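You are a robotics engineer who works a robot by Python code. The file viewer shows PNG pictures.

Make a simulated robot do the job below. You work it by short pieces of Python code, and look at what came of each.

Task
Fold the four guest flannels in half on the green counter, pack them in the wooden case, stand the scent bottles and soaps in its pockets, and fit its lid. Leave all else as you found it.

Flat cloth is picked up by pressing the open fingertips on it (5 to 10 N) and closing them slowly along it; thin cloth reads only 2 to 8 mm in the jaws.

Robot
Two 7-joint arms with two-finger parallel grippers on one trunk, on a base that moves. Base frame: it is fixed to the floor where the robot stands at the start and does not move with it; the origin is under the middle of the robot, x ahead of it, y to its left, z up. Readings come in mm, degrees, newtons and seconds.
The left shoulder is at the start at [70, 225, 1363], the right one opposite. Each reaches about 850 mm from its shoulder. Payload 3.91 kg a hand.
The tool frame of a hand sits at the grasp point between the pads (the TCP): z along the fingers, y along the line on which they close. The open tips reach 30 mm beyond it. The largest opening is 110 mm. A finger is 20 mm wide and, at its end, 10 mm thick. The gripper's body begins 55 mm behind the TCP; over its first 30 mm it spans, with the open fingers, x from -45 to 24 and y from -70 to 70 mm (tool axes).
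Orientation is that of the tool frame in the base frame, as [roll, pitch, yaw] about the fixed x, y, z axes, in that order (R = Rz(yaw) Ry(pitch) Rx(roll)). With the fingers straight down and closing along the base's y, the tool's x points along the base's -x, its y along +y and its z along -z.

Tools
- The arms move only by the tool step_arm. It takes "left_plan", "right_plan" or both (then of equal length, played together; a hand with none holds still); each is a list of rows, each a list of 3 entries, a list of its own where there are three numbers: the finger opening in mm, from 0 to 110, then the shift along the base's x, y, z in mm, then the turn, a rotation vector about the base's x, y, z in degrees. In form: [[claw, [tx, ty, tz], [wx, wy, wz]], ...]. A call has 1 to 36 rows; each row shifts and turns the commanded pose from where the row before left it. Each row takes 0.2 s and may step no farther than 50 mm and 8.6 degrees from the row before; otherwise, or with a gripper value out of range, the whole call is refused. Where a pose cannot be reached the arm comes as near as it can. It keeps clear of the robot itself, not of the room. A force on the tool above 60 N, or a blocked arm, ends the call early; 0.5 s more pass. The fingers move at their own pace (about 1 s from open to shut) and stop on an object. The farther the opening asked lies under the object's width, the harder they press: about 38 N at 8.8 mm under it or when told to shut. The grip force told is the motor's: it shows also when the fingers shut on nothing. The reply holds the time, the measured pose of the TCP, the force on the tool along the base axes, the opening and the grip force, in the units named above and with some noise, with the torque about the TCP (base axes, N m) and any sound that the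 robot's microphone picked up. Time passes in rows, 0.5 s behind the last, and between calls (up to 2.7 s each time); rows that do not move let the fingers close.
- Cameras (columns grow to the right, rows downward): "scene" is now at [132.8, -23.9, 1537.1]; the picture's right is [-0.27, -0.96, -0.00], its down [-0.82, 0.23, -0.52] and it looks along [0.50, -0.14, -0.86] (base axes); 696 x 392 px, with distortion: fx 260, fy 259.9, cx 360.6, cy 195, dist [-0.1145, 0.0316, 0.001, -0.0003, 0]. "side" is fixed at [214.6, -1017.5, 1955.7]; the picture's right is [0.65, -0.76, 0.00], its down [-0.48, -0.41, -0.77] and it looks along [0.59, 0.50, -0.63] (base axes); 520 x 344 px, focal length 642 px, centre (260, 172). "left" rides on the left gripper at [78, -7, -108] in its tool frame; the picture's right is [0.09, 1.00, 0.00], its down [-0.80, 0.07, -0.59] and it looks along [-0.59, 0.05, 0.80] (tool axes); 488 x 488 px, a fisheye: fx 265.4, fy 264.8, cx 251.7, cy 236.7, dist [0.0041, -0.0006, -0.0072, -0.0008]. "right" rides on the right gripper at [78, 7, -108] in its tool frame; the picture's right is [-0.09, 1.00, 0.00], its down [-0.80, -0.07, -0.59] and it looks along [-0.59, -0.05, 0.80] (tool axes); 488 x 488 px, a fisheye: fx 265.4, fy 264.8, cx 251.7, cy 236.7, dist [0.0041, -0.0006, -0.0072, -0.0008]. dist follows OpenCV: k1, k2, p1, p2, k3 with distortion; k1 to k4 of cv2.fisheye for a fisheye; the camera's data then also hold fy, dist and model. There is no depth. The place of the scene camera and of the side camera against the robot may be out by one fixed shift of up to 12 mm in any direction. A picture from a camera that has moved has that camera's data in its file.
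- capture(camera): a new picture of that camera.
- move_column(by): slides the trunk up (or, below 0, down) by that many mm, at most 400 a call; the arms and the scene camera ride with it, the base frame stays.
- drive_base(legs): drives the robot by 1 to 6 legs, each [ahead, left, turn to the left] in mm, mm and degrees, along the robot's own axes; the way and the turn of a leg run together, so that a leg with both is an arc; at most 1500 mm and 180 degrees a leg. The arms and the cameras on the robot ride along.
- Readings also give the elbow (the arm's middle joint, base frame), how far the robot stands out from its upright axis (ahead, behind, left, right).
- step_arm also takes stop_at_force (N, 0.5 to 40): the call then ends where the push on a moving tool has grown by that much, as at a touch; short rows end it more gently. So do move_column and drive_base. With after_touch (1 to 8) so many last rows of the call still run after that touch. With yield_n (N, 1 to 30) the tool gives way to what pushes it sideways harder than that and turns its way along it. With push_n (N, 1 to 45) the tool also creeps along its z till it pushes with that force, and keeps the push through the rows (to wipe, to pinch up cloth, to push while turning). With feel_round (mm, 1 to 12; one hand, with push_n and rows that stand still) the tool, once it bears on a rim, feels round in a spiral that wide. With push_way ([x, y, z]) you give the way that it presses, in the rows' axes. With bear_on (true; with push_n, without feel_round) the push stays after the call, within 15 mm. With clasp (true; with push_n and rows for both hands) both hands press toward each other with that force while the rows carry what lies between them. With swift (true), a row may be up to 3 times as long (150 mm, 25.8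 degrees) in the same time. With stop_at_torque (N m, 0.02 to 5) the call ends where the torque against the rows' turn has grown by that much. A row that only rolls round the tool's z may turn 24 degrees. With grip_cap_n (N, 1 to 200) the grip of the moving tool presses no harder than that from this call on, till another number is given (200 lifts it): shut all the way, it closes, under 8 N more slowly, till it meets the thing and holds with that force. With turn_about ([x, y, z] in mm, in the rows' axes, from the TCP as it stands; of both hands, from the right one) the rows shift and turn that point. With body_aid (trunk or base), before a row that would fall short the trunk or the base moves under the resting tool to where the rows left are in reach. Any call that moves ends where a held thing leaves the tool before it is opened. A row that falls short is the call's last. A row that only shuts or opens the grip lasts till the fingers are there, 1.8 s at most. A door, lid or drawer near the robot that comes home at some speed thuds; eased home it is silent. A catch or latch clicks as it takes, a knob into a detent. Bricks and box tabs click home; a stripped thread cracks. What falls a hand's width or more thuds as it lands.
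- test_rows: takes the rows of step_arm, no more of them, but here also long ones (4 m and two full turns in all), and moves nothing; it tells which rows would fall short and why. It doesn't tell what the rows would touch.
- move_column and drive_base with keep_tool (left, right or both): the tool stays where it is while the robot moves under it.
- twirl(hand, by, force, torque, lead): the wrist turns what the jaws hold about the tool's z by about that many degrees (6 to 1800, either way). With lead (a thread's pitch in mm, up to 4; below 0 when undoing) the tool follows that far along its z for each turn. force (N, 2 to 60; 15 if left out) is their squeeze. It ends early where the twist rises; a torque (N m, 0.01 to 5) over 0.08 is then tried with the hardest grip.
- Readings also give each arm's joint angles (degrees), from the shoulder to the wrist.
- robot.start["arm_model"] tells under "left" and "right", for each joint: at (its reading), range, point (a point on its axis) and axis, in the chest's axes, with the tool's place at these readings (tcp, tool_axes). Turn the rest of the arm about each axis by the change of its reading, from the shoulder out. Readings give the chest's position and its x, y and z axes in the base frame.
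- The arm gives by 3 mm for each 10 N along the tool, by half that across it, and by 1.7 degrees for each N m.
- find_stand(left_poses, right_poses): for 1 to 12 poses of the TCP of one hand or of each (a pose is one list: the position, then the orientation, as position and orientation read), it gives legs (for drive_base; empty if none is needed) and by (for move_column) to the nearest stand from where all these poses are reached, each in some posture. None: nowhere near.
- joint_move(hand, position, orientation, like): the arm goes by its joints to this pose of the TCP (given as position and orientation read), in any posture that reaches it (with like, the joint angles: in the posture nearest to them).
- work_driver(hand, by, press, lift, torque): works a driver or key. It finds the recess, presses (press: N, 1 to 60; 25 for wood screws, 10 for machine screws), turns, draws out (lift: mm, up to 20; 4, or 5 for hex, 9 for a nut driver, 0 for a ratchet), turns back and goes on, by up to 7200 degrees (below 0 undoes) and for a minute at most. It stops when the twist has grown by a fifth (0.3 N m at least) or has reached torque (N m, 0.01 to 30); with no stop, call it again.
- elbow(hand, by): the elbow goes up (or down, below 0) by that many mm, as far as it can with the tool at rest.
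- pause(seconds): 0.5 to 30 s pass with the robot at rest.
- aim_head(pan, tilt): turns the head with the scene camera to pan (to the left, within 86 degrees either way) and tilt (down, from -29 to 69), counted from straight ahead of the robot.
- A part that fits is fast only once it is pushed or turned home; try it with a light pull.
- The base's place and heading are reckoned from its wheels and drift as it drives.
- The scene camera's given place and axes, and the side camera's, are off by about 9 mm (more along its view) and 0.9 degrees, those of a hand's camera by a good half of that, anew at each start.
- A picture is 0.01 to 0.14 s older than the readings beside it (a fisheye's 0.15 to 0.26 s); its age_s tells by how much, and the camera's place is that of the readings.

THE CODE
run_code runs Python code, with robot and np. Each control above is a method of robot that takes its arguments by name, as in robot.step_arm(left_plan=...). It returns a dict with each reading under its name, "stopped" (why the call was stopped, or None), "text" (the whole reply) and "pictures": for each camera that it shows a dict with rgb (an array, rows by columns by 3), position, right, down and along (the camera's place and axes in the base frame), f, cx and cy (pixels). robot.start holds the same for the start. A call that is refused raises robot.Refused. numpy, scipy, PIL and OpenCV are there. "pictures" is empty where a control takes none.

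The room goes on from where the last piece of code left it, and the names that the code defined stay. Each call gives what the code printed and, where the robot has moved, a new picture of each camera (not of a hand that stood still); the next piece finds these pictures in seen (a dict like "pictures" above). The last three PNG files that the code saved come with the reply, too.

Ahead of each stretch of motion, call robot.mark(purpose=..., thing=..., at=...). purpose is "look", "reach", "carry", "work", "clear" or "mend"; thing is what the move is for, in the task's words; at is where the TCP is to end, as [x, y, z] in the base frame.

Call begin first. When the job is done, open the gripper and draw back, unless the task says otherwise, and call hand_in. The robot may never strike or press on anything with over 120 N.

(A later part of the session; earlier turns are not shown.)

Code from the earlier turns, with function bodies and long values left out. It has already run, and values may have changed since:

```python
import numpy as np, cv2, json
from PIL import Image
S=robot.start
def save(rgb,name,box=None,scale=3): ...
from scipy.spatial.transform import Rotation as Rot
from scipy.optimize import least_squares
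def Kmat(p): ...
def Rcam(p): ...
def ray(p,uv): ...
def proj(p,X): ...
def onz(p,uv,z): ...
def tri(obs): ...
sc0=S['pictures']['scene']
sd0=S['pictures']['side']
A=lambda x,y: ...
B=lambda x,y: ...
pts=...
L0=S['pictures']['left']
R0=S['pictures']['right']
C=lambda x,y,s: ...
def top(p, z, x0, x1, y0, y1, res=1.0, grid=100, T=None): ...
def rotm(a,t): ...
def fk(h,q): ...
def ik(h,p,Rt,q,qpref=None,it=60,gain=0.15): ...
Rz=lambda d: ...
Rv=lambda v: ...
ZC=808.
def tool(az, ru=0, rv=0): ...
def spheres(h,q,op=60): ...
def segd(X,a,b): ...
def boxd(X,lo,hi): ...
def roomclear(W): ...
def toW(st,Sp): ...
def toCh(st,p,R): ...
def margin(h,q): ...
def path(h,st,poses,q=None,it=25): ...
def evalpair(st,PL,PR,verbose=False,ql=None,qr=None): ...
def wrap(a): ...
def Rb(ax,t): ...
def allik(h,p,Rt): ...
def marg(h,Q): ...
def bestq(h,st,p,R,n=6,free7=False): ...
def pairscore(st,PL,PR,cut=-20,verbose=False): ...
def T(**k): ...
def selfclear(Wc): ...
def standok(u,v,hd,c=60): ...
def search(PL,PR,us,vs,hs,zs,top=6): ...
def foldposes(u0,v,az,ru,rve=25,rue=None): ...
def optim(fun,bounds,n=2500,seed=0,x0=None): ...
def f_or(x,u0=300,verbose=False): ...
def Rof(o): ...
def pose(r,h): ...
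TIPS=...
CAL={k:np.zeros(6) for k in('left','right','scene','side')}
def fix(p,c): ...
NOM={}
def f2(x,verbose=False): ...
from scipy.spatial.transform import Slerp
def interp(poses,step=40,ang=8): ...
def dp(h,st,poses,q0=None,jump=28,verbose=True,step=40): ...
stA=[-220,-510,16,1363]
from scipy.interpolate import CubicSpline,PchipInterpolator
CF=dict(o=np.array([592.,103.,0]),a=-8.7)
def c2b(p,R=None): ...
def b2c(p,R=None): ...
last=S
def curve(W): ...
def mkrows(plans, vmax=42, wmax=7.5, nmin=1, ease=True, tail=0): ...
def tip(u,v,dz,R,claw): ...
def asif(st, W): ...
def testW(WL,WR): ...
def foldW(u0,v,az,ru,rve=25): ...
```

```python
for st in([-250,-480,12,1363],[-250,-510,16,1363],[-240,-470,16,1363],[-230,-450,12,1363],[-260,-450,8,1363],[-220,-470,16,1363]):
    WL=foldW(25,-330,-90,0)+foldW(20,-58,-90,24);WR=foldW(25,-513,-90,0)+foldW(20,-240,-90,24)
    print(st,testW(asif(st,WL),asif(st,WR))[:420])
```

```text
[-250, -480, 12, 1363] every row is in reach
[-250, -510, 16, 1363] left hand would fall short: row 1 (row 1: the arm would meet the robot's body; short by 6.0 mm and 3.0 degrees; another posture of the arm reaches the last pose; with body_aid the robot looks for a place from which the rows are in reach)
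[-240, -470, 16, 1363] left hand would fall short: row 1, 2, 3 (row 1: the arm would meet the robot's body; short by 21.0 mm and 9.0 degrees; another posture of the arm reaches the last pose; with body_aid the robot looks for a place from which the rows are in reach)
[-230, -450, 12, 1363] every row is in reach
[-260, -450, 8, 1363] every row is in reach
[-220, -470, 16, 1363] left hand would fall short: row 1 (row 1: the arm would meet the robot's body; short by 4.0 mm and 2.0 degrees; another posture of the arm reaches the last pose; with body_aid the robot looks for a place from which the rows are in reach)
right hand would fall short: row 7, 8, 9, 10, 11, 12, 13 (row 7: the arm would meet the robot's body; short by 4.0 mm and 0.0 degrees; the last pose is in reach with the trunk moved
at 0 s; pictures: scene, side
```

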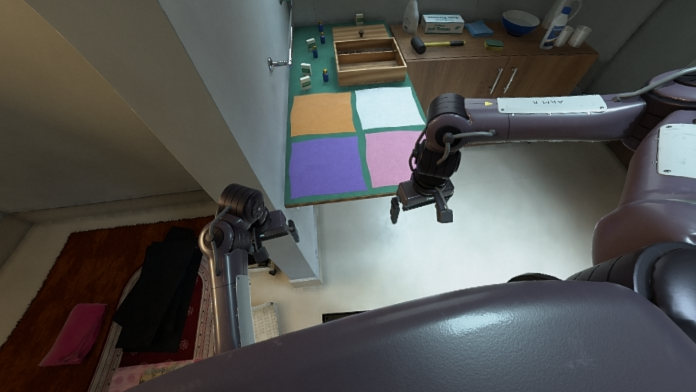

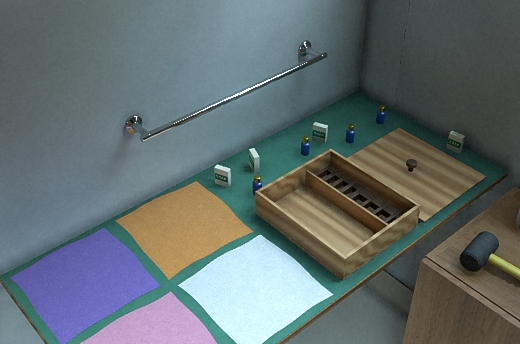

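```python
LOG=[]
def show(r,full=False):
    global last
    last=r;LOG.append(r)
    if full:print(r['text']);return
    print('t',r['time_s'],'stopped',r['stopped'],'base',r['robot x, y, heading'],'chest z',r['chest position'][2])
    for h in('left','right'):
        if h+'_position' not in r:continue
        p,R=b2c(*pose(r,h));tp=p+30*R[:,2]
        print(h,'tip(c)',tp.round(1),'z-axis',R[:,2].round(2).tolist(),'az',round(np.degrees(np.arctan2(R[1,0],R[0,0])),1),'F',r[h+'_contact_force'],'w',r[h+'_gripper_width'],'g',r[h+'_grip_force'],'q',np.round(r[h+'_joint angles']).astype(int).tolist(),'elb',b2c(r[h+'_elbow']).round())
    for l in r['text'].split('\n'):
        if not l.startswith(('left_','right_','time_s','trunk travel','robot x','stands out','chest','head pan')):print('  >',l)
robot.mark(purpose='reach',thing='pink flannel',at=[790,-260,900])
r=robot.drive_base(legs=[[40,-190,0],[245,-127,2.3]]);show(r,True)
```

```text
time_s: 4.0
left_position: [702.5, -159.6, 940.5]
left_orientation: [179.9, -0.1, -177.5]
left_contact_force: [0.4, 0.9, 0.2]
left_torque: [-0.05, -0.01, 0.02]
left_gripper_width: 110.0
left_grip_force: 0.1
left_joint angles: [-2.2, -8.0, -3.5, 105.2, -31.9, -105.6, 34.2]
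left_elbow: [356.0, -124.0, 1065.0]
right_position: [671.3, -528.1, 1003.8]
right_orientation: [179.9, -0.1, -177.6]
right_contact_force: [-0.4, 0.3, 0.0]
right_torque: [0.04, 0.06, -0.05]
right_gripper_width: 110.0
right_grip_force: 0.1
right_joint angles: [89.9, 59.1, -109.6, 120.0, -72.8, -9.7, 149.4]
right_elbow: [546.0, -771.0, 1356.0]
trunk travel left (down, up): [-858.0, 82.0]
robot x, y, heading: [287.0, -310.7, 2.4]
stands out: [480.0, 260.0, 280.0, 550.0]
chest position: [289.9, -310.4, 1362.6]
chest axes: [[0.999, 0.0436, -0.0035], [-0.0436, 0.9991, 0.0012], [0.0036, -0.0011, 1.0]]
head pan, tilt: [-15.9, 58.7]
at 4 s; pictures: scene, right, left, side
```

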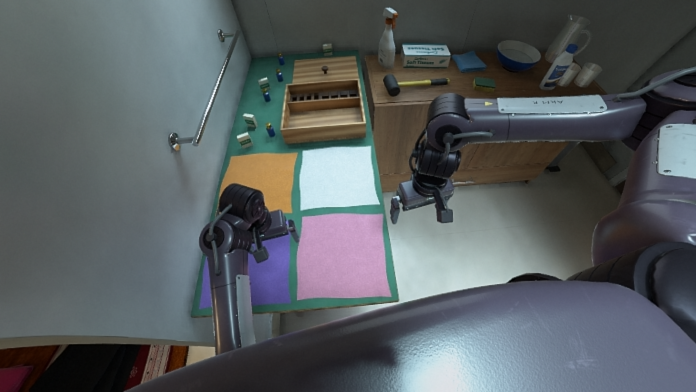

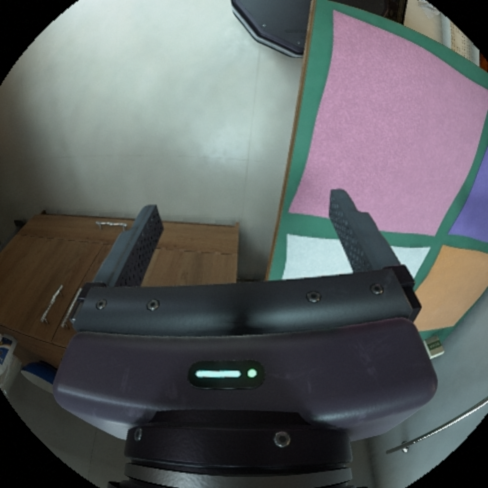

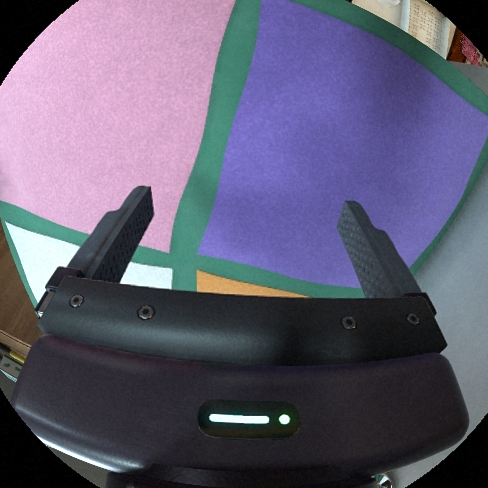

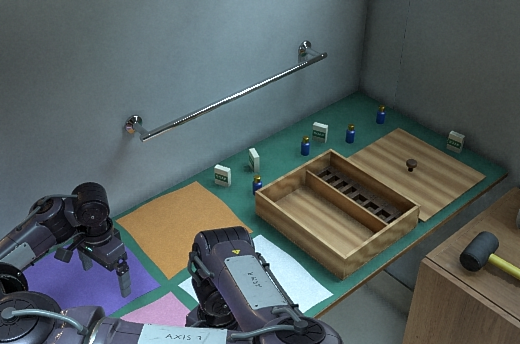

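```python
V1=dict(seen)
def crop(pic,box,s,gamma=1,step=10,pts=None):
    x0,y0,x1,y1=box;im=np.asarray(pic['rgb'])[y0:y1,x0:x1]
    im=(255*(im/255.)**gamma).astype(np.uint8);im=cv2.resize(im,None,fx=s,fy=s,interpolation=cv2.INTER_CUBIC)
    if pts is not None:
        for a in np.atleast_2d(pts):cv2.circle(im,(int((a[0]-x0+.5)*s),int((a[1]-y0+.5)*s)),3,(255,0,0),1)
    return im
def put(name,*ims):
    H=max(i.shape[0] for i in ims);Image.fromarray(np.hstack([np.pad(i,((0,H-i.shape[0]),(0,4),(0,0))) for i in ims])).save(name)
put('a.png',crop(V1['left'],(0,0,488,488),3))
put('b.png',crop(V1['right'],(0,0,488,488),3))
put('c.png',crop(V1['scene'],(170,20,430,330),4))
```

```text
at 4 s; pictures: a.png, b.png, c.png
```

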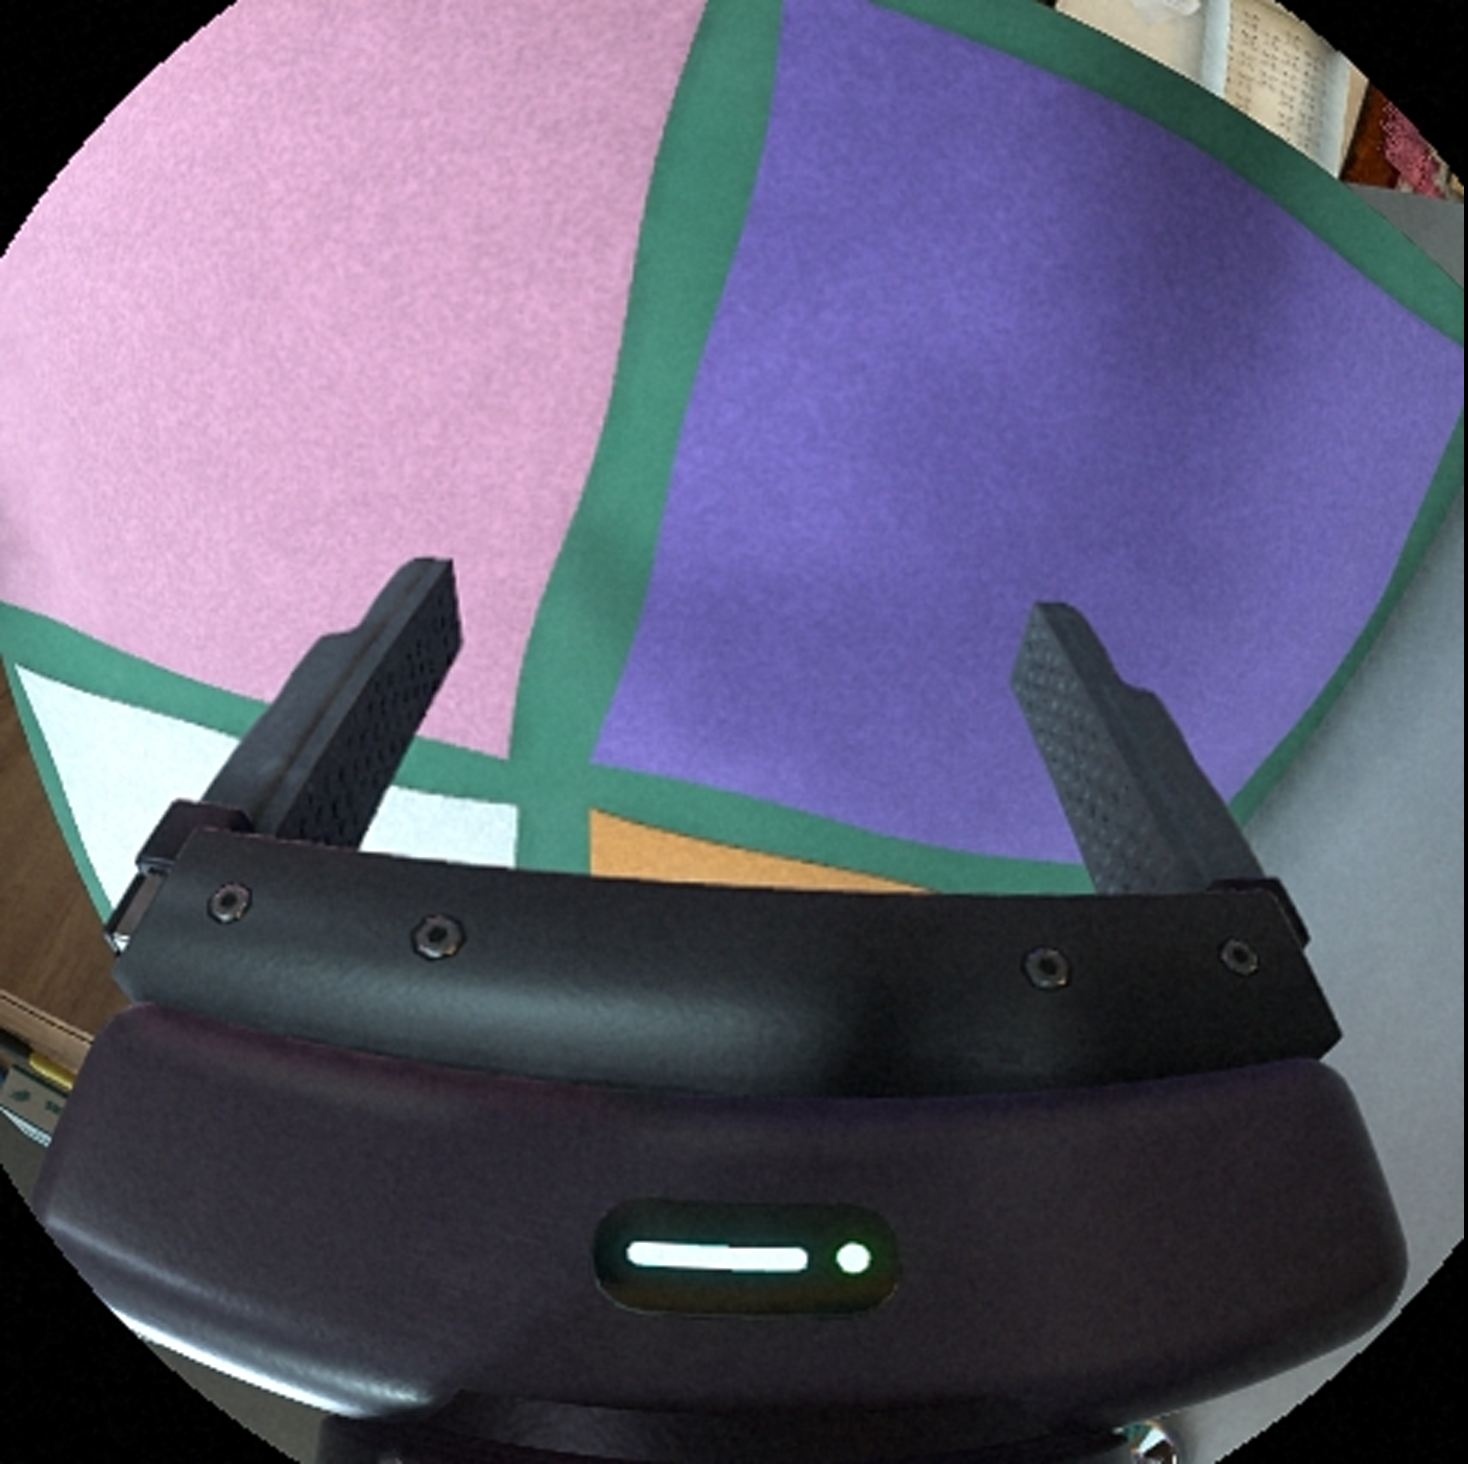

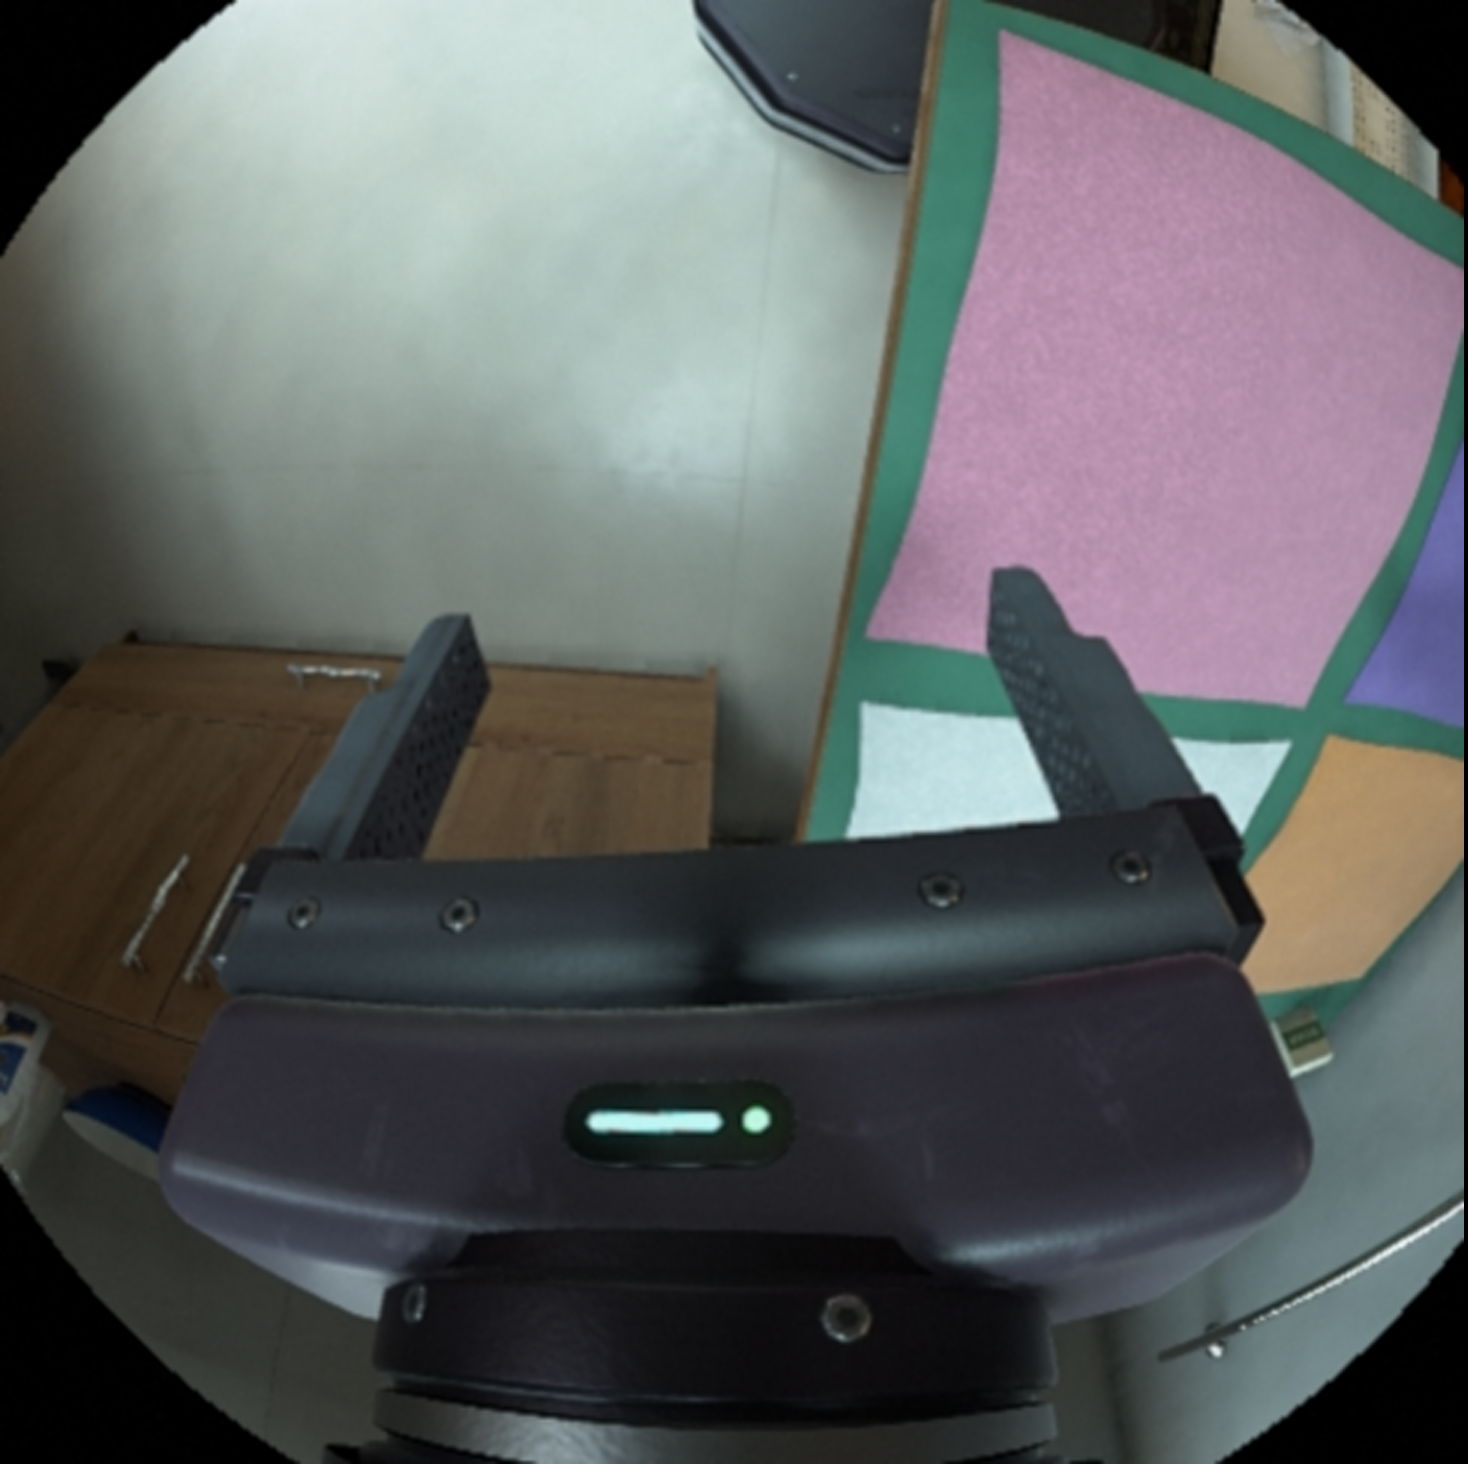

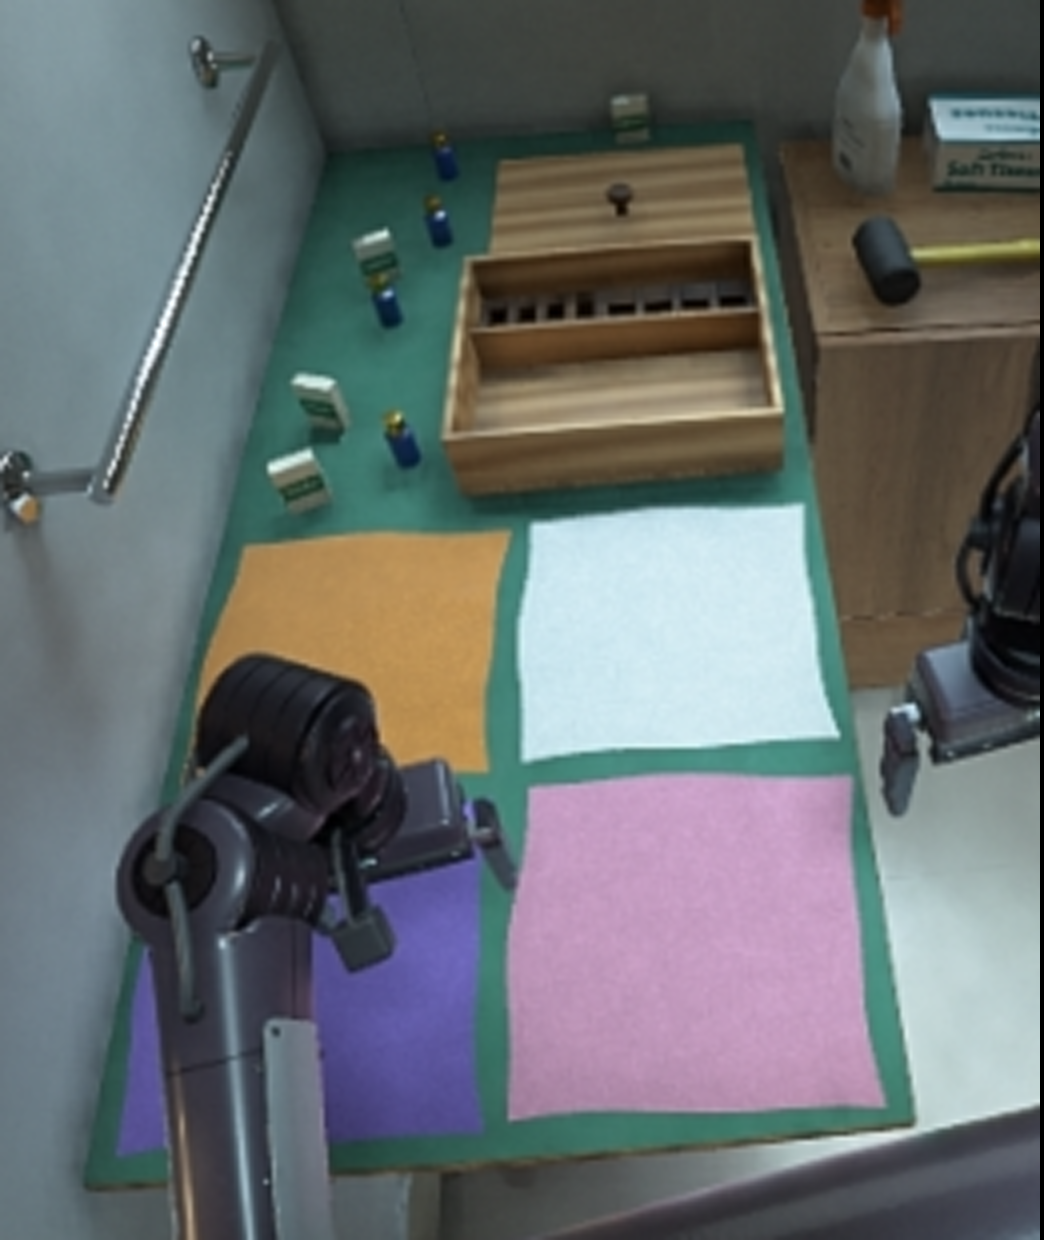

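```python
def px(x,y,s,x0=0,y0=0):return (x0+(x+.5)/s-.5,y0+(y+.5)/s-.5)
OBS=[]  # (camera, epoch, pic, name, uv, sigma)
def add(cam,ep,pic,d,s,x0=0,y0=0,sig=.6):
    for k,(x,y) in d.items():OBS.append((cam,ep,pic,k,np.array(px(x,y,s,x0,y0)),sig))
add('scene',0,sc0,{k:v[0] for k,v in pts.items()},5,260,0)
add('side',0,sd0,{k:v[1] for k,v in pts.items()},3)
add('scene',0,sc0,{'pink NL':(562,940),'purple NR':(539,948),'white NR':(827,623)},5,260,0)
add('right',0,R0,{'pink NL':(726,672),'purple NR':(752,666),'counter NL':(1107,645),'purple NL':(1081,667)},2.5,sig=.8)
add('left',0,L0,{'pink NL':(60,645),'purple NR':(76,643)},2.5,sig=.8)
add('left',1,V1['left'],{'pink FL':(509,760),'purple FR':(590,763),'white NL':(518,804),'orange NR':(591,809),'white NR':(14,662)},3)
add('right',1,V1['right'],{'pink NR':(1000,30),'pink FR':(866,638),'pink FL':(1307,708),'purple FR':(1343,702),'white NR':(862,702),'white NL':(1292,741),'orange NR':(1326,735),'orange FL':(1362,977)},3)
add('scene',1,V1['scene'],{'pink NL':(509,1120),'pink NR':(886,1106),'pink FR':(851,776),'pink FL':(529,787),'white NL':(523,762),'white NR':(840,738),'white FR':(803,505),'white FL':(531,522),'orange FR':(511,531),'orange NR':(489,772),'orange FL':(244,547),'purple NL':(117,1155),'purple NR':(484,1131),'counter NL':(85,1186),'counter NR':(915,1123),'counter FR':(752,121),'counter FL':(328,154),
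'case NL top':(443,433),'case NR top':(783,410),'case FR top':(757,237),'case FL top':(465,257),'lid FL':(498,160),'lid FR':(742,145),'knob':(620,192),'b1 top':(393,417),'b3 top':(433,201),'b4top':(441,135),'s1 top':(290,459),'s2 top':(313,382),'s3 top':(371,238),'s4 top':(629,99),'rail near':(99,491)},4,170,20)
OBS=[o for o in OBS if o[3]!='cab corner']
def mv(p,e):
    # the picture's camera carried by the drift e=(dx,dy,deg) about the counter's middle
    q=dict(p);M=Rz(e[2]);c=np.array([900,-300,0.]);q['position']=M@(p['position']-c)+c+[e[0],e[1],0]
    for k in('right','down','along'):q[k]=M@p[k]
    return q
def grp(k):
    if k.split()[0] in('pink','purple','white','orange'):return 'cloth'
    if k.startswith('counter'):return 'counter'
    if k.startswith('case') and k.endswith('top'):return 'rim'
    if k.startswith('lid'):return 'lid'
CAMS=['left','right','scene','side']
def bundle(ref,MAP=None,extra=None):
    names=sorted({o[3] for o in OBS});eps=sorted({o[1] for o in OBS}-{ref});gs=['cloth','counter','rim','lid']
    X0=[]
    for n in names:
        ob=[(fix(o[2],CAL[o[0]]),o[4]) for o in OBS if o[3]==n]
        X0.append(tri(ob)[0] if len(ob)>1 else onz(*ob[0],ZC))
    x0=np.r_[np.concatenate([CAL[c] for c in CAMS]),np.zeros(3*len(eps)),[808,807,878,815],np.ravel(X0)]
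    views={}
    for o in OBS:views.setdefault(id(o[2]),[]).append(o)
    def un(x):
        return dict(zip(CAMS,x[:24].reshape(4,6))),{ref:np.zeros(3),**dict(zip(eps,x[24:24+3*len(eps)].reshape(-1,3)))},dict(zip(gs,x[24+3*len(eps):28+3*len(eps)])),dict(zip(names,x[28+3*len(eps):].reshape(-1,3)))
    def f(x):
        c,e,g,X=un(x);r=[]
        for ob in views.values():
            p=mv(fix(ob[0][2],c[ob[0][0]]),e[ob[0][1]])
            r.append(((np.atleast_2d(proj(p,[X[o[3]] for o in ob]))-np.array([o[4] for o in ob]))/np.array([o[5] for o in ob])[:,None]).ravel())
        for h in('left','right'):
            r.append(((proj(fix(NOM[h],c[h]),[a for a,b in TIPS[h]])-np.array([b for a,b in TIPS[h]]))/.6).ravel());r.append(c[h]/[3.5,3.5,6,.4,.4,.4])
        for h in('scene','side'):r.append(c[h]/[9,9,14,.7,.7,.7])
        for k in eps:r.append(e[k]/[10,10,1])
        r.append([(X[n][2]-g[grp(n)])/.5 for n in names if grp(n)]);r.append([(g['cloth']-g['counter']-1.5)/1,(g['lid']-g['counter']-8)/10])
        if extra:r.append(extra(c,e,g,X))
        return np.concatenate(r)
    s=least_squares(f,x0,loss='soft_l1',f_scale=2);c,e,g,X=un(s.x)
    print('rms',np.sqrt((s.fun**2).mean()).round(2));print({k:v.round(2).tolist() for k,v in c.items()},{k:v.round(2).tolist() for k,v in e.items()},g)
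    return c,e,g,X
c,e,g,MAP=bundle(1)
a=MAP['counter FR']-MAP['counter NR'];b=MAP['counter NL']-MAP['counter NR']
print(np.degrees(np.arctan2(a[1],a[0])),np.degrees(np.arctan2(b[1],b[0]))-90)
CAL.update(c)
CF=dict(o=np.r_[MAP['counter NL'][:2],0],a=float(np.degrees(np.arctan2(a[1],a[0]))));print(CF)
for k,v in MAP.items():print(k,b2c(v))
```

```text
rms 0.51
{'left': [2.93, -2.32, 9.06, 0.0, 0.02, 0.04], 'right': [5.01, -2.83, -7.24, -0.2, 0.34, 0.38], 'scene': [-1.01, -2.23, -13.28, 0.46, 0.02, 0.53], 'side': [-3.19, -14.44, 3.88, -0.3, -0.01, -0.04]} {1: [0.0, 0.0, 0.0], 0: [-1.93, 5.44, 0.2]} {'cloth': np.float64(827.5508887818629), 'counter': np.float64(825.6750475819148), 'rim': np.float64(900.4507418803094), 'lid': np.float64(837.2101710540688)}
-8.57741858489497 -8.657577335638052
{'o': array([588.5, 105.8,   0. ]), 'a': -8.57741858489497}
b1 top [ 643.3 -171.4  884. ]
b2 top [ 860.8 -129.6  884.5]
b3 top [1001.2 -173.9  882.9]
b4top [1142.9 -168.1  884.4]
case FL top [ 860.3 -228.1  900.5]
case FR top [ 860.6 -531.1  900.4]
case NL top [ 591.5 -226.7  900.5]
case NR top [ 593.9 -532.   900.4]
counter FL [1233.2   -2.7  825.7]
counter FR [1233.6 -559.5  825.7]
counter NL [  0.    0.  825.5]
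counter NR [  -0.8 -559.5  825.7]
knob [1016.4 -385.9  865.9]
lid FL [1155.5 -232.4  837.2]
lid FR [1155.4 -537.8  837.2]
orange FL [549.5 -23.  827.7]
orange FR [ 541.  -275.3  827.5]
orange NL [301.9 -15.1 827.6]
orange NR [ 291.7 -266.8  827.3]
pink FL [ 275.  -299.   827.9]
pink FR [ 261.5 -551.4  827.6]
pink NL [  25.  -289.6  827.5]
pink NR [  11.8 -541.2  827.6]
purple FL [266.7 -19.2 827.6]
purple FR [ 268.3 -270.   827.6]
purple NL [ 18.  -20.8 827.6]
purple NR [  19.4 -273.8  827.4]
rail near [ 386.7  -62.6 1073.4]
s1 top [599.8 -81.1 886. ]
s2 top [706.5 -85.  882.5]
s3 top [ 937.2 -112.   884.6]
s4 top [1200.5 -399.3  883.2]
white FL [ 548.1 -294.3  827.5]
white FR [ 546.9 -547.5  827.5]
white NL [ 297.3 -294.2  827.5]
white NR [ 295.1 -547.3  827.7]
at 4 s; pictures: none, as the robot has not moved
```

```python
ZC=826.
def cal(pic,cam):return fix(pic,CAL[cam])
def tv(pic,cam,u0,u1,v0,v1,dz=1.5,res=.5,grid=50,gamma=1):
    p=cal(pic,cam)
    if gamma!=1:p['rgb']=255*(np.asarray(p['rgb'])/255.)**gamma
    return top(p,ZC+dz,u0,u1,v0,v1,res,grid,c2b)
def roomclear(W):
    X=W[:,:3];r=W[:,3];zr=1073
    wall=(boxd(X,[-40,0,0],[1300,200,2500])-r).min()
    rail=min((segd(X,[383,-62,zr],[1000,-62,zr])-r-9).min(),(segd(X,[400,0,zr],[400,-61,zr])-r-12).min(),(segd(X,[980,0,zr],[980,-61,zr])-r-12).min())
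    back=(1236-X[:,0]-r).min()
    cnt=(boxd(X[:-4],[0,-560,790],[1236,0,ZC])-r[:-4]).min()
    return wall,rail,back,cnt
put('a.png',tv(V1['left'],'left',-10,330,-580,10,res=.45))
put('b.png',tv(V1['right'],'right',-10,330,-580,10,res=.45))
im=tv(V1['left'],'left',30,270,-320,-250,res=.25,grid=0).astype(float)
sig=im[...,0]+im[...,2]-2*im[...,1]
ed=[]
for row in cv2.GaussianBlur(sig,(0,0),1.5):
    k=np.argmin(cv2.GaussianBlur(row[None],(0,0),10)[0]);lo=row[k];hi=row[-15:].mean();j=k+np.argmax(row[k:]>(lo+hi)/2)
    ed.append(j-(row[j]-(lo+hi)/2)/(row[j]-row[j-1]))
ed=np.array(ed)*.25;sl=np.gradient(cv2.GaussianBlur(ed[:,None],(0,0),6)[:,0])/.25
cv=np.full((400,len(sl),3),255,np.uint8)
for i,s_ in enumerate(sl):cv2.circle(cv,(i,int(200-s_*800)),1,(0,0,0),-1)
put('c.png',cv)
```

```text
at 4 s; pictures: a.png, b.png, c.png
```

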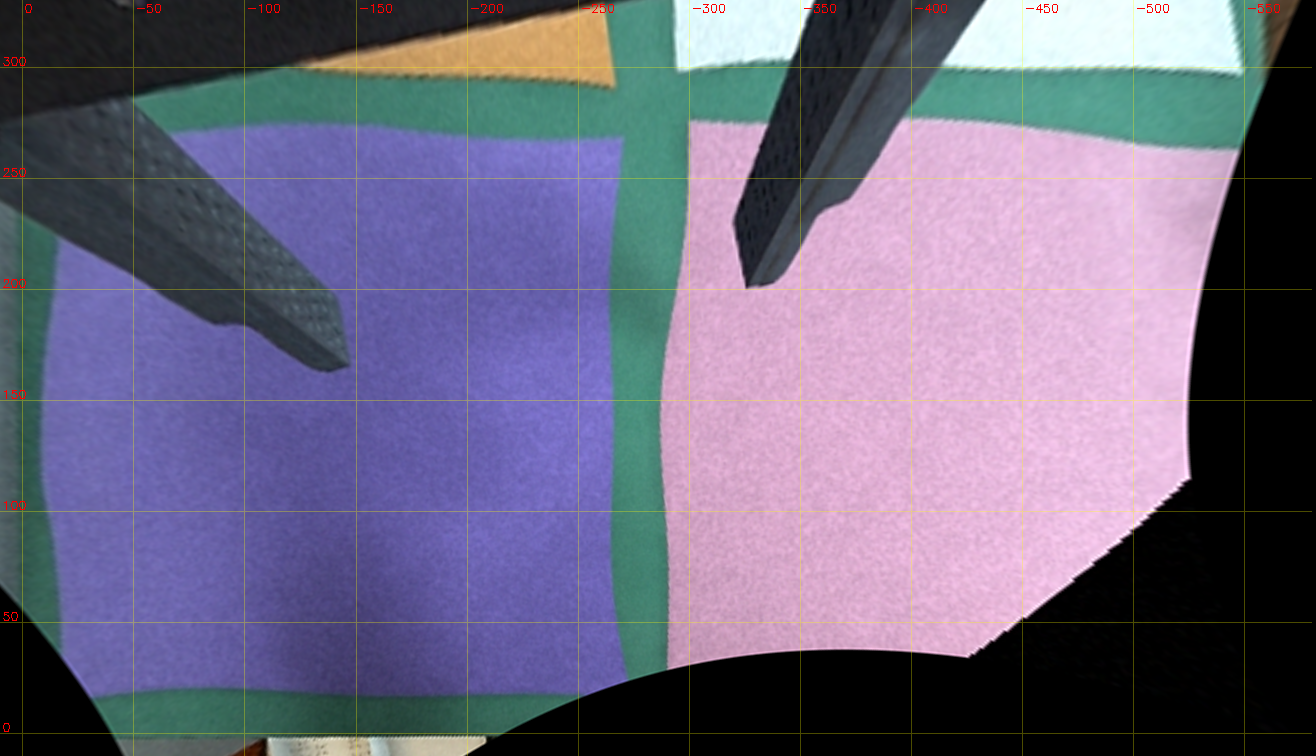

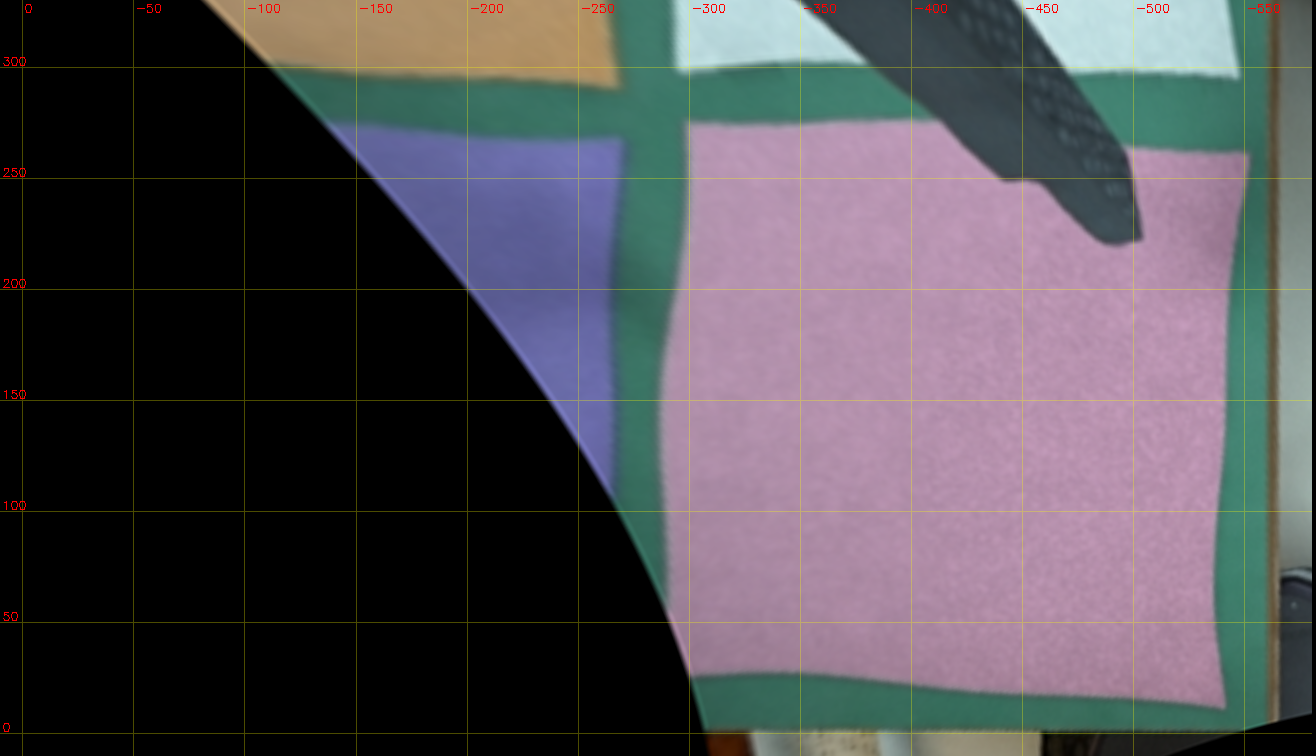

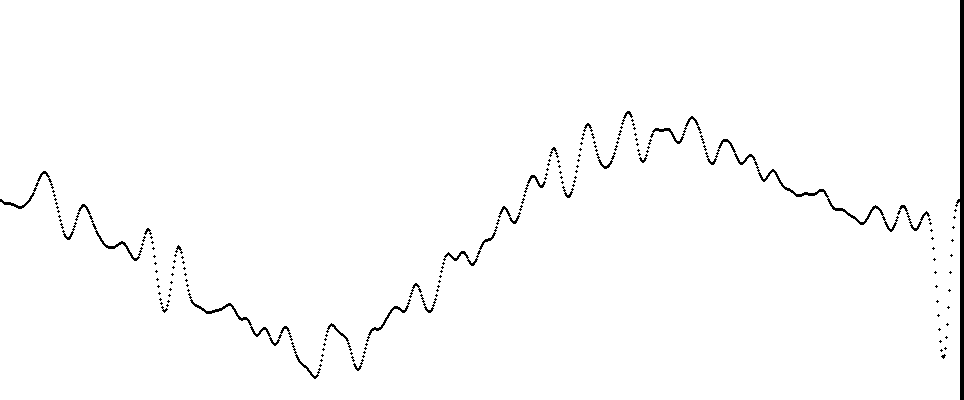

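```python
def avg(cam,n=6):
    ps=[robot.capture(camera=cam)['pictures'][cam] for i in range(n)];p=dict(ps[-1]);p['rgb']=np.mean([q['rgb'] for q in ps],0)
    for k in('position','right','down','along'):p[k]=np.mean([q[k] for q in ps],0)
    return p
Lav=avg('left')
def trace(pic,cam,P0,P1,half=9,dz=1.5,ds=1.):
    p=cal(pic,cam);P0=np.array(P0,float);P1=np.array(P1,float);L=np.linalg.norm(P1-P0);t=(P1-P0)/L;n=np.array([-t[1],t[0]])
    s=np.arange(0,L,ds);w=np.arange(-half,half,.2)
    X=P0+s[:,None,None]*t+w[None,:,None]*n;X=np.c_[X.reshape(-1,2),np.full(X.size//2,ZC+dz)]
    uv=proj(p,c2b(X)).reshape(len(s),len(w),2).astype(np.float32)
    im=cv2.remap(np.asarray(p['rgb'],np.float32),uv[...,0],uv[...,1],cv2.INTER_LINEAR)
    a=im[:,:8].mean(1);b=im[:,-8:].mean(1);d=b-a
    f=((im-a[:,None])*d[:,None]).sum(2)/(d*d).sum(1)[:,None]
    return s,half-np.clip((f-.15)/.7,0,1).sum(1)*.2
cv=np.full((900,1300,3),255,np.uint8)
for i,(P0,P1,s0) in enumerate((((275,-295),(25,-291),0),((268.3,-267),(19.4,-267),0),((266.7,-14),(18,-14),0))):
    s,w=trace(Lav,'left',P0,P1,half=11);m=(s>5)&(s<225) if i<2 else (s>55)&(s<235);s=s[m];w=w[m]
    L=abs(P0[0]-P1[0]);out=[]
    for N in range(6,21):
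        kn=np.linspace(0,L,N+1);Bm=np.array([np.interp(s,kn,np.eye(N+1)[k]) for k in range(N+1)]).T
        out.append((N,round(float(np.std(w-Bm@np.linalg.lstsq(Bm,w,rcond=None)[0])),3)))
    print(out)
    for a,b in zip(s,w-w.mean()):cv2.circle(cv,(int(a*5),int(150+300*i+b*20)),2,(0,0,0),-1)
put('a.png',cv)
```

```text
code22:14: RuntimeWarning: invalid value encountered in divide
  f=((im-a[:,None])*d[:,None]).sum(2)/(d*d).sum(1)[:,None]
[(6, 0.245), (7, 0.205), (8, 0.171), (9, 0.15), (10, 0.135), (11, 0.122), (12, 0.123), (13, 0.113), (14, 0.116), (15, 0.106), (16, 0.116), (17, 0.106), (18, 0.111), (19, 0.108), (20, 0.107)]
[(6, 0.262), (7, 0.174), (8, 0.123), (9, 0.13), (10, 0.116), (11, 0.103), (12, 0.089), (13, 0.093), (14, 0.089), (15, 0.088), (16, 0.086), (17, 0.087), (18, 0.085), (19, 0.082), (20, 0.081)]
[(6, 1.265), (7, 1.231), (8, 1.062), (9, 0.894), (10, 0.765), (11, 0.783), (12, 0.876), (13, 0.95), (14, 0.986), (15, 0.909), (16, 0.734), (17, 0.579), (18, 0.53), (19, 0.579), (20, 0.67)]
at 4 s; pictures: a.png
```

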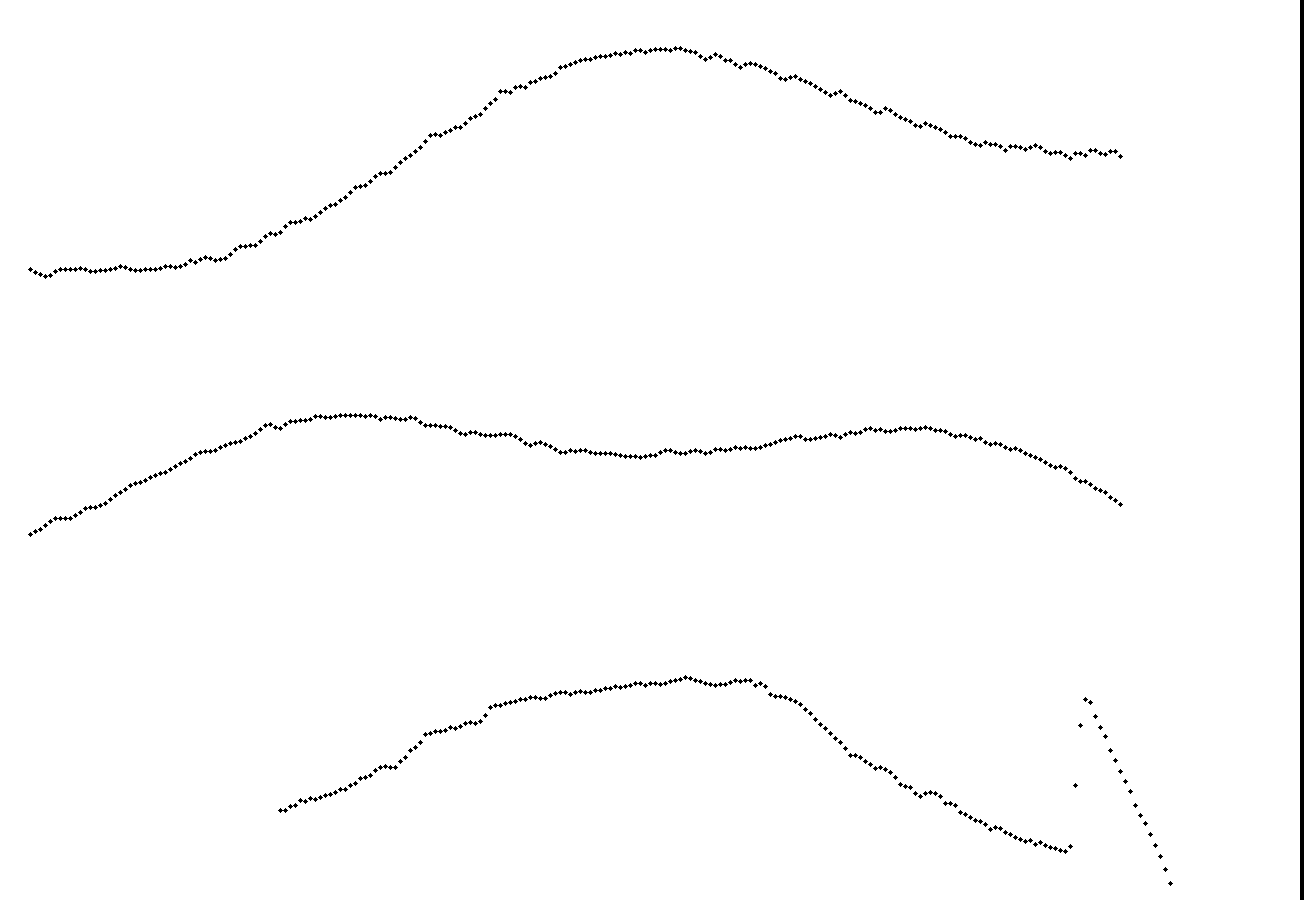

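```python
CLAW={'left':110,'right':110}
def cur(h):
    p,R=b2c(*pose(last,h));return (p,R,CLAW[h])
def build(L=None,R=None,**k):
    pl={}
    for h,W in(('left',L),('right',R)):
        if W:pl[h]=[c2b(p,Rm)+(c,) for p,Rm,c in [cur(h)]+list(W)]
    return mkrows(pl,**k)
def run(rows,test=True,**k):
    if test:
        t=T(**rows)
        if 'every row' not in t:print('NOT RUN:',t);return None
    r=robot.step_arm(**rows,**k)
    for h in('left','right'):
        if h+'_plan' in rows:CLAW[h]=rows[h+'_plan'][-1][0]
    show(r);return r
def go(L=None,R=None,opt={},test=True,**k):
    rows=build(L,R,**k);print('rows',len(next(iter(rows.values()))));return run(rows,test,**opt)
def mark(purpose,thing,w):robot.mark(purpose=purpose,thing=thing,at=c2b(w[0]).round(0).tolist())
Rp=tool(-92.5)
wl=tip(242.5,-332,9,Rp,48);wr=tip(230.5,-517,9,Rp,48)
mark('reach','pink flannel',wl)
r=go([tip(235,-326,45,Rp,48),wl],[tip(222,-527,50,Rp,48),wr])
```

```text
rows 13
t 7.8 stopped None base [287.0, -310.7, 2.4] chest z 1363.4
left tip(c) [ 241.6 -331.1  835.5] z-axis [-0.0, 0.01, -1.0] az -92.8 F [0.2, 1.1, 0.0] w 48.0 g 0.1 q [15, -7, -25, 73, 6, -89, 96] elb [-111. -247. 1082.]
right tip(c) [ 229.4 -515.9  835.9] z-axis [-0.0, 0.0, -1.0] az -92.4 F [-1.7, -1.0, -1.2] w 49.0 g 0.2 q [79, 29, -120, 87, -54, -8, 72] elb [ 157. -739. 1300.]
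  > left joints allow a turn about the tool's z of: [360.0, -20.0]
  > right joints allow a turn about the tool's z of: [110.0, -260.0]
at 8 s; pictures: scene, right, left, side
```

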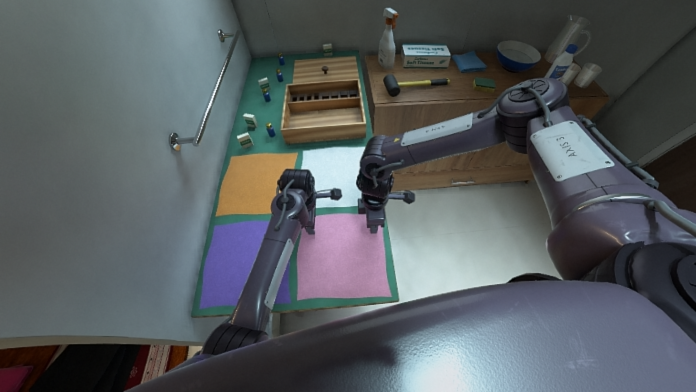

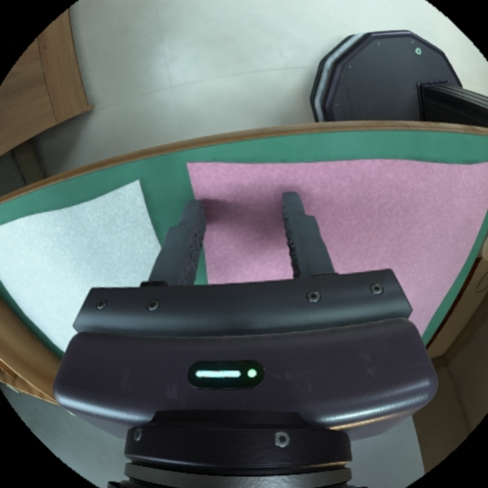

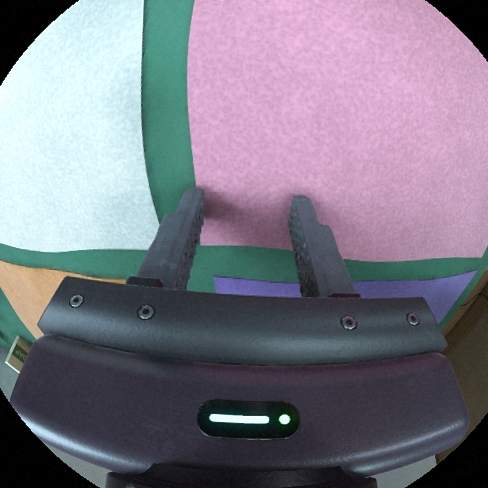

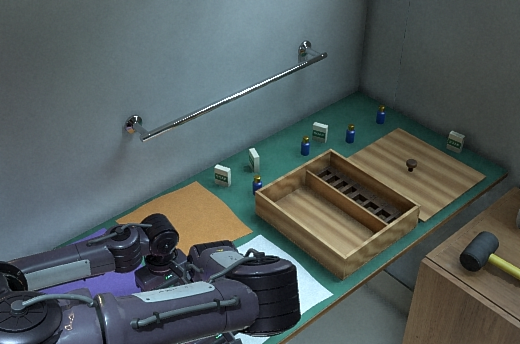

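```python
V2=dict(seen)
def still(cl):return [[c,[0,0,0],[0,0,0]] for c in cl]
robot.mark(purpose='work',thing='pink flannel',at=c2b([236,-424,ZC+31]).round().tolist())
pl=[[48,[0,0,-3],[0,0,0]],[48,[0,0,-2],[0,0,0]]]+still([48]*4)
r=run(dict(left_plan=pl,right_plan=pl),test=False,push_n=7);print(r['left_torque'],r['right_torque'])
```

```text
t 9.3 stopped None base [287.0, -310.7, 2.4] chest z 1363.4
left tip(c) [ 241.8 -331.3  831.7] z-axis [0.0, 0.0, -1.0] az -92.8 F [0.1, 1.1, 6.6] w 47.8 g 0.1 q [15, -7, -25, 72, 6, -88, 96] elb [-111. -248. 1082.]
right tip(c) [ 230.5 -515.3  831.7] z-axis [0.0, -0.0, -1.0] az -92.3 F [0.2, -2.6, 6.1] w 46.9 g 0.0 q [78, 28, -120, 86, -54, -8, 71] elb [ 158. -735. 1297.]
  > left joints allow a turn about the tool's z of: [360.0, -10.0]
  > right joints allow a turn about the tool's z of: [120.0, -260.0]
[0.06, 0.08, 0.23] [0.17, 0.02, -0.05]
at 9 s; pictures: scene, right, left, side
```

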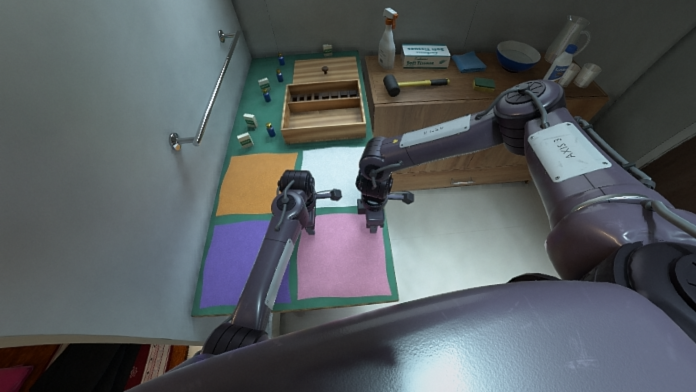

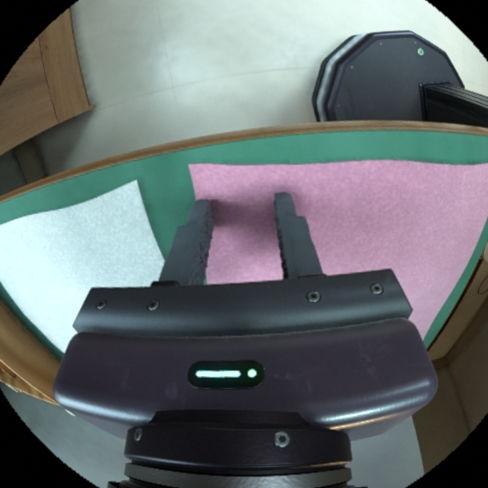

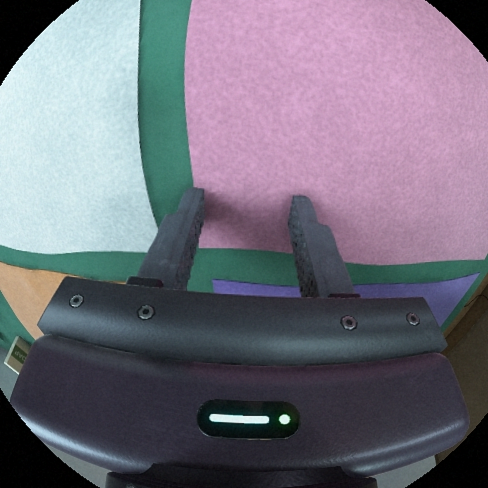

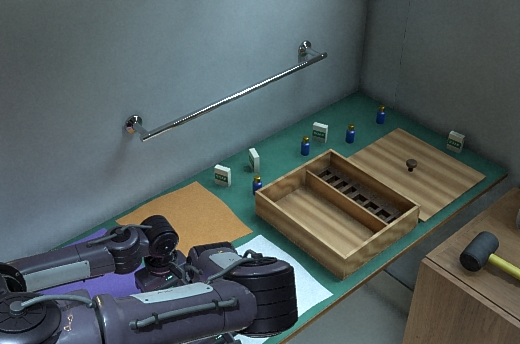

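```python
V3=dict(seen)
pl=still([43,38,33,28,23,18,13,6,0,0,0])
r=run(dict(left_plan=pl,right_plan=pl),test=False,push_n=7)
put('a.png',crop(robot.capture(camera='left')['pictures']['left'],(100,60,400,300),3),crop(robot.capture(camera='right')['pictures']['right'],(100,60,400,300),3))
```

```text
t 18.3 stopped None base [287.0, -310.7, 2.4] chest z 1363.5
left tip(c) [ 242.9 -331.3  831.8] z-axis [0.01, 0.0, -1.0] az -92.7 F [4.0, 0.4, 8.0] w 2.6 g 14.5 q [15, -7, -25, 72, 6, -88, 96] elb [-112. -247. 1082.]
right tip(c) [ 229.4 -514.9  831.6] z-axis [0.0, 0.01, -1.0] az -92.4 F [-2.0, -0.2, 8.0] w 2.3 g 37.6 q [78, 28, -119, 86, -54, -9, 71] elb [ 157. -737. 1295.]
  > left joints allow a turn about the tool's z of: [360.0, -10.0]
  > right joints allow a turn about the tool's z of: [120.0, -260.0]
at 18 s; pictures: scene, right, left, side, a.png
```

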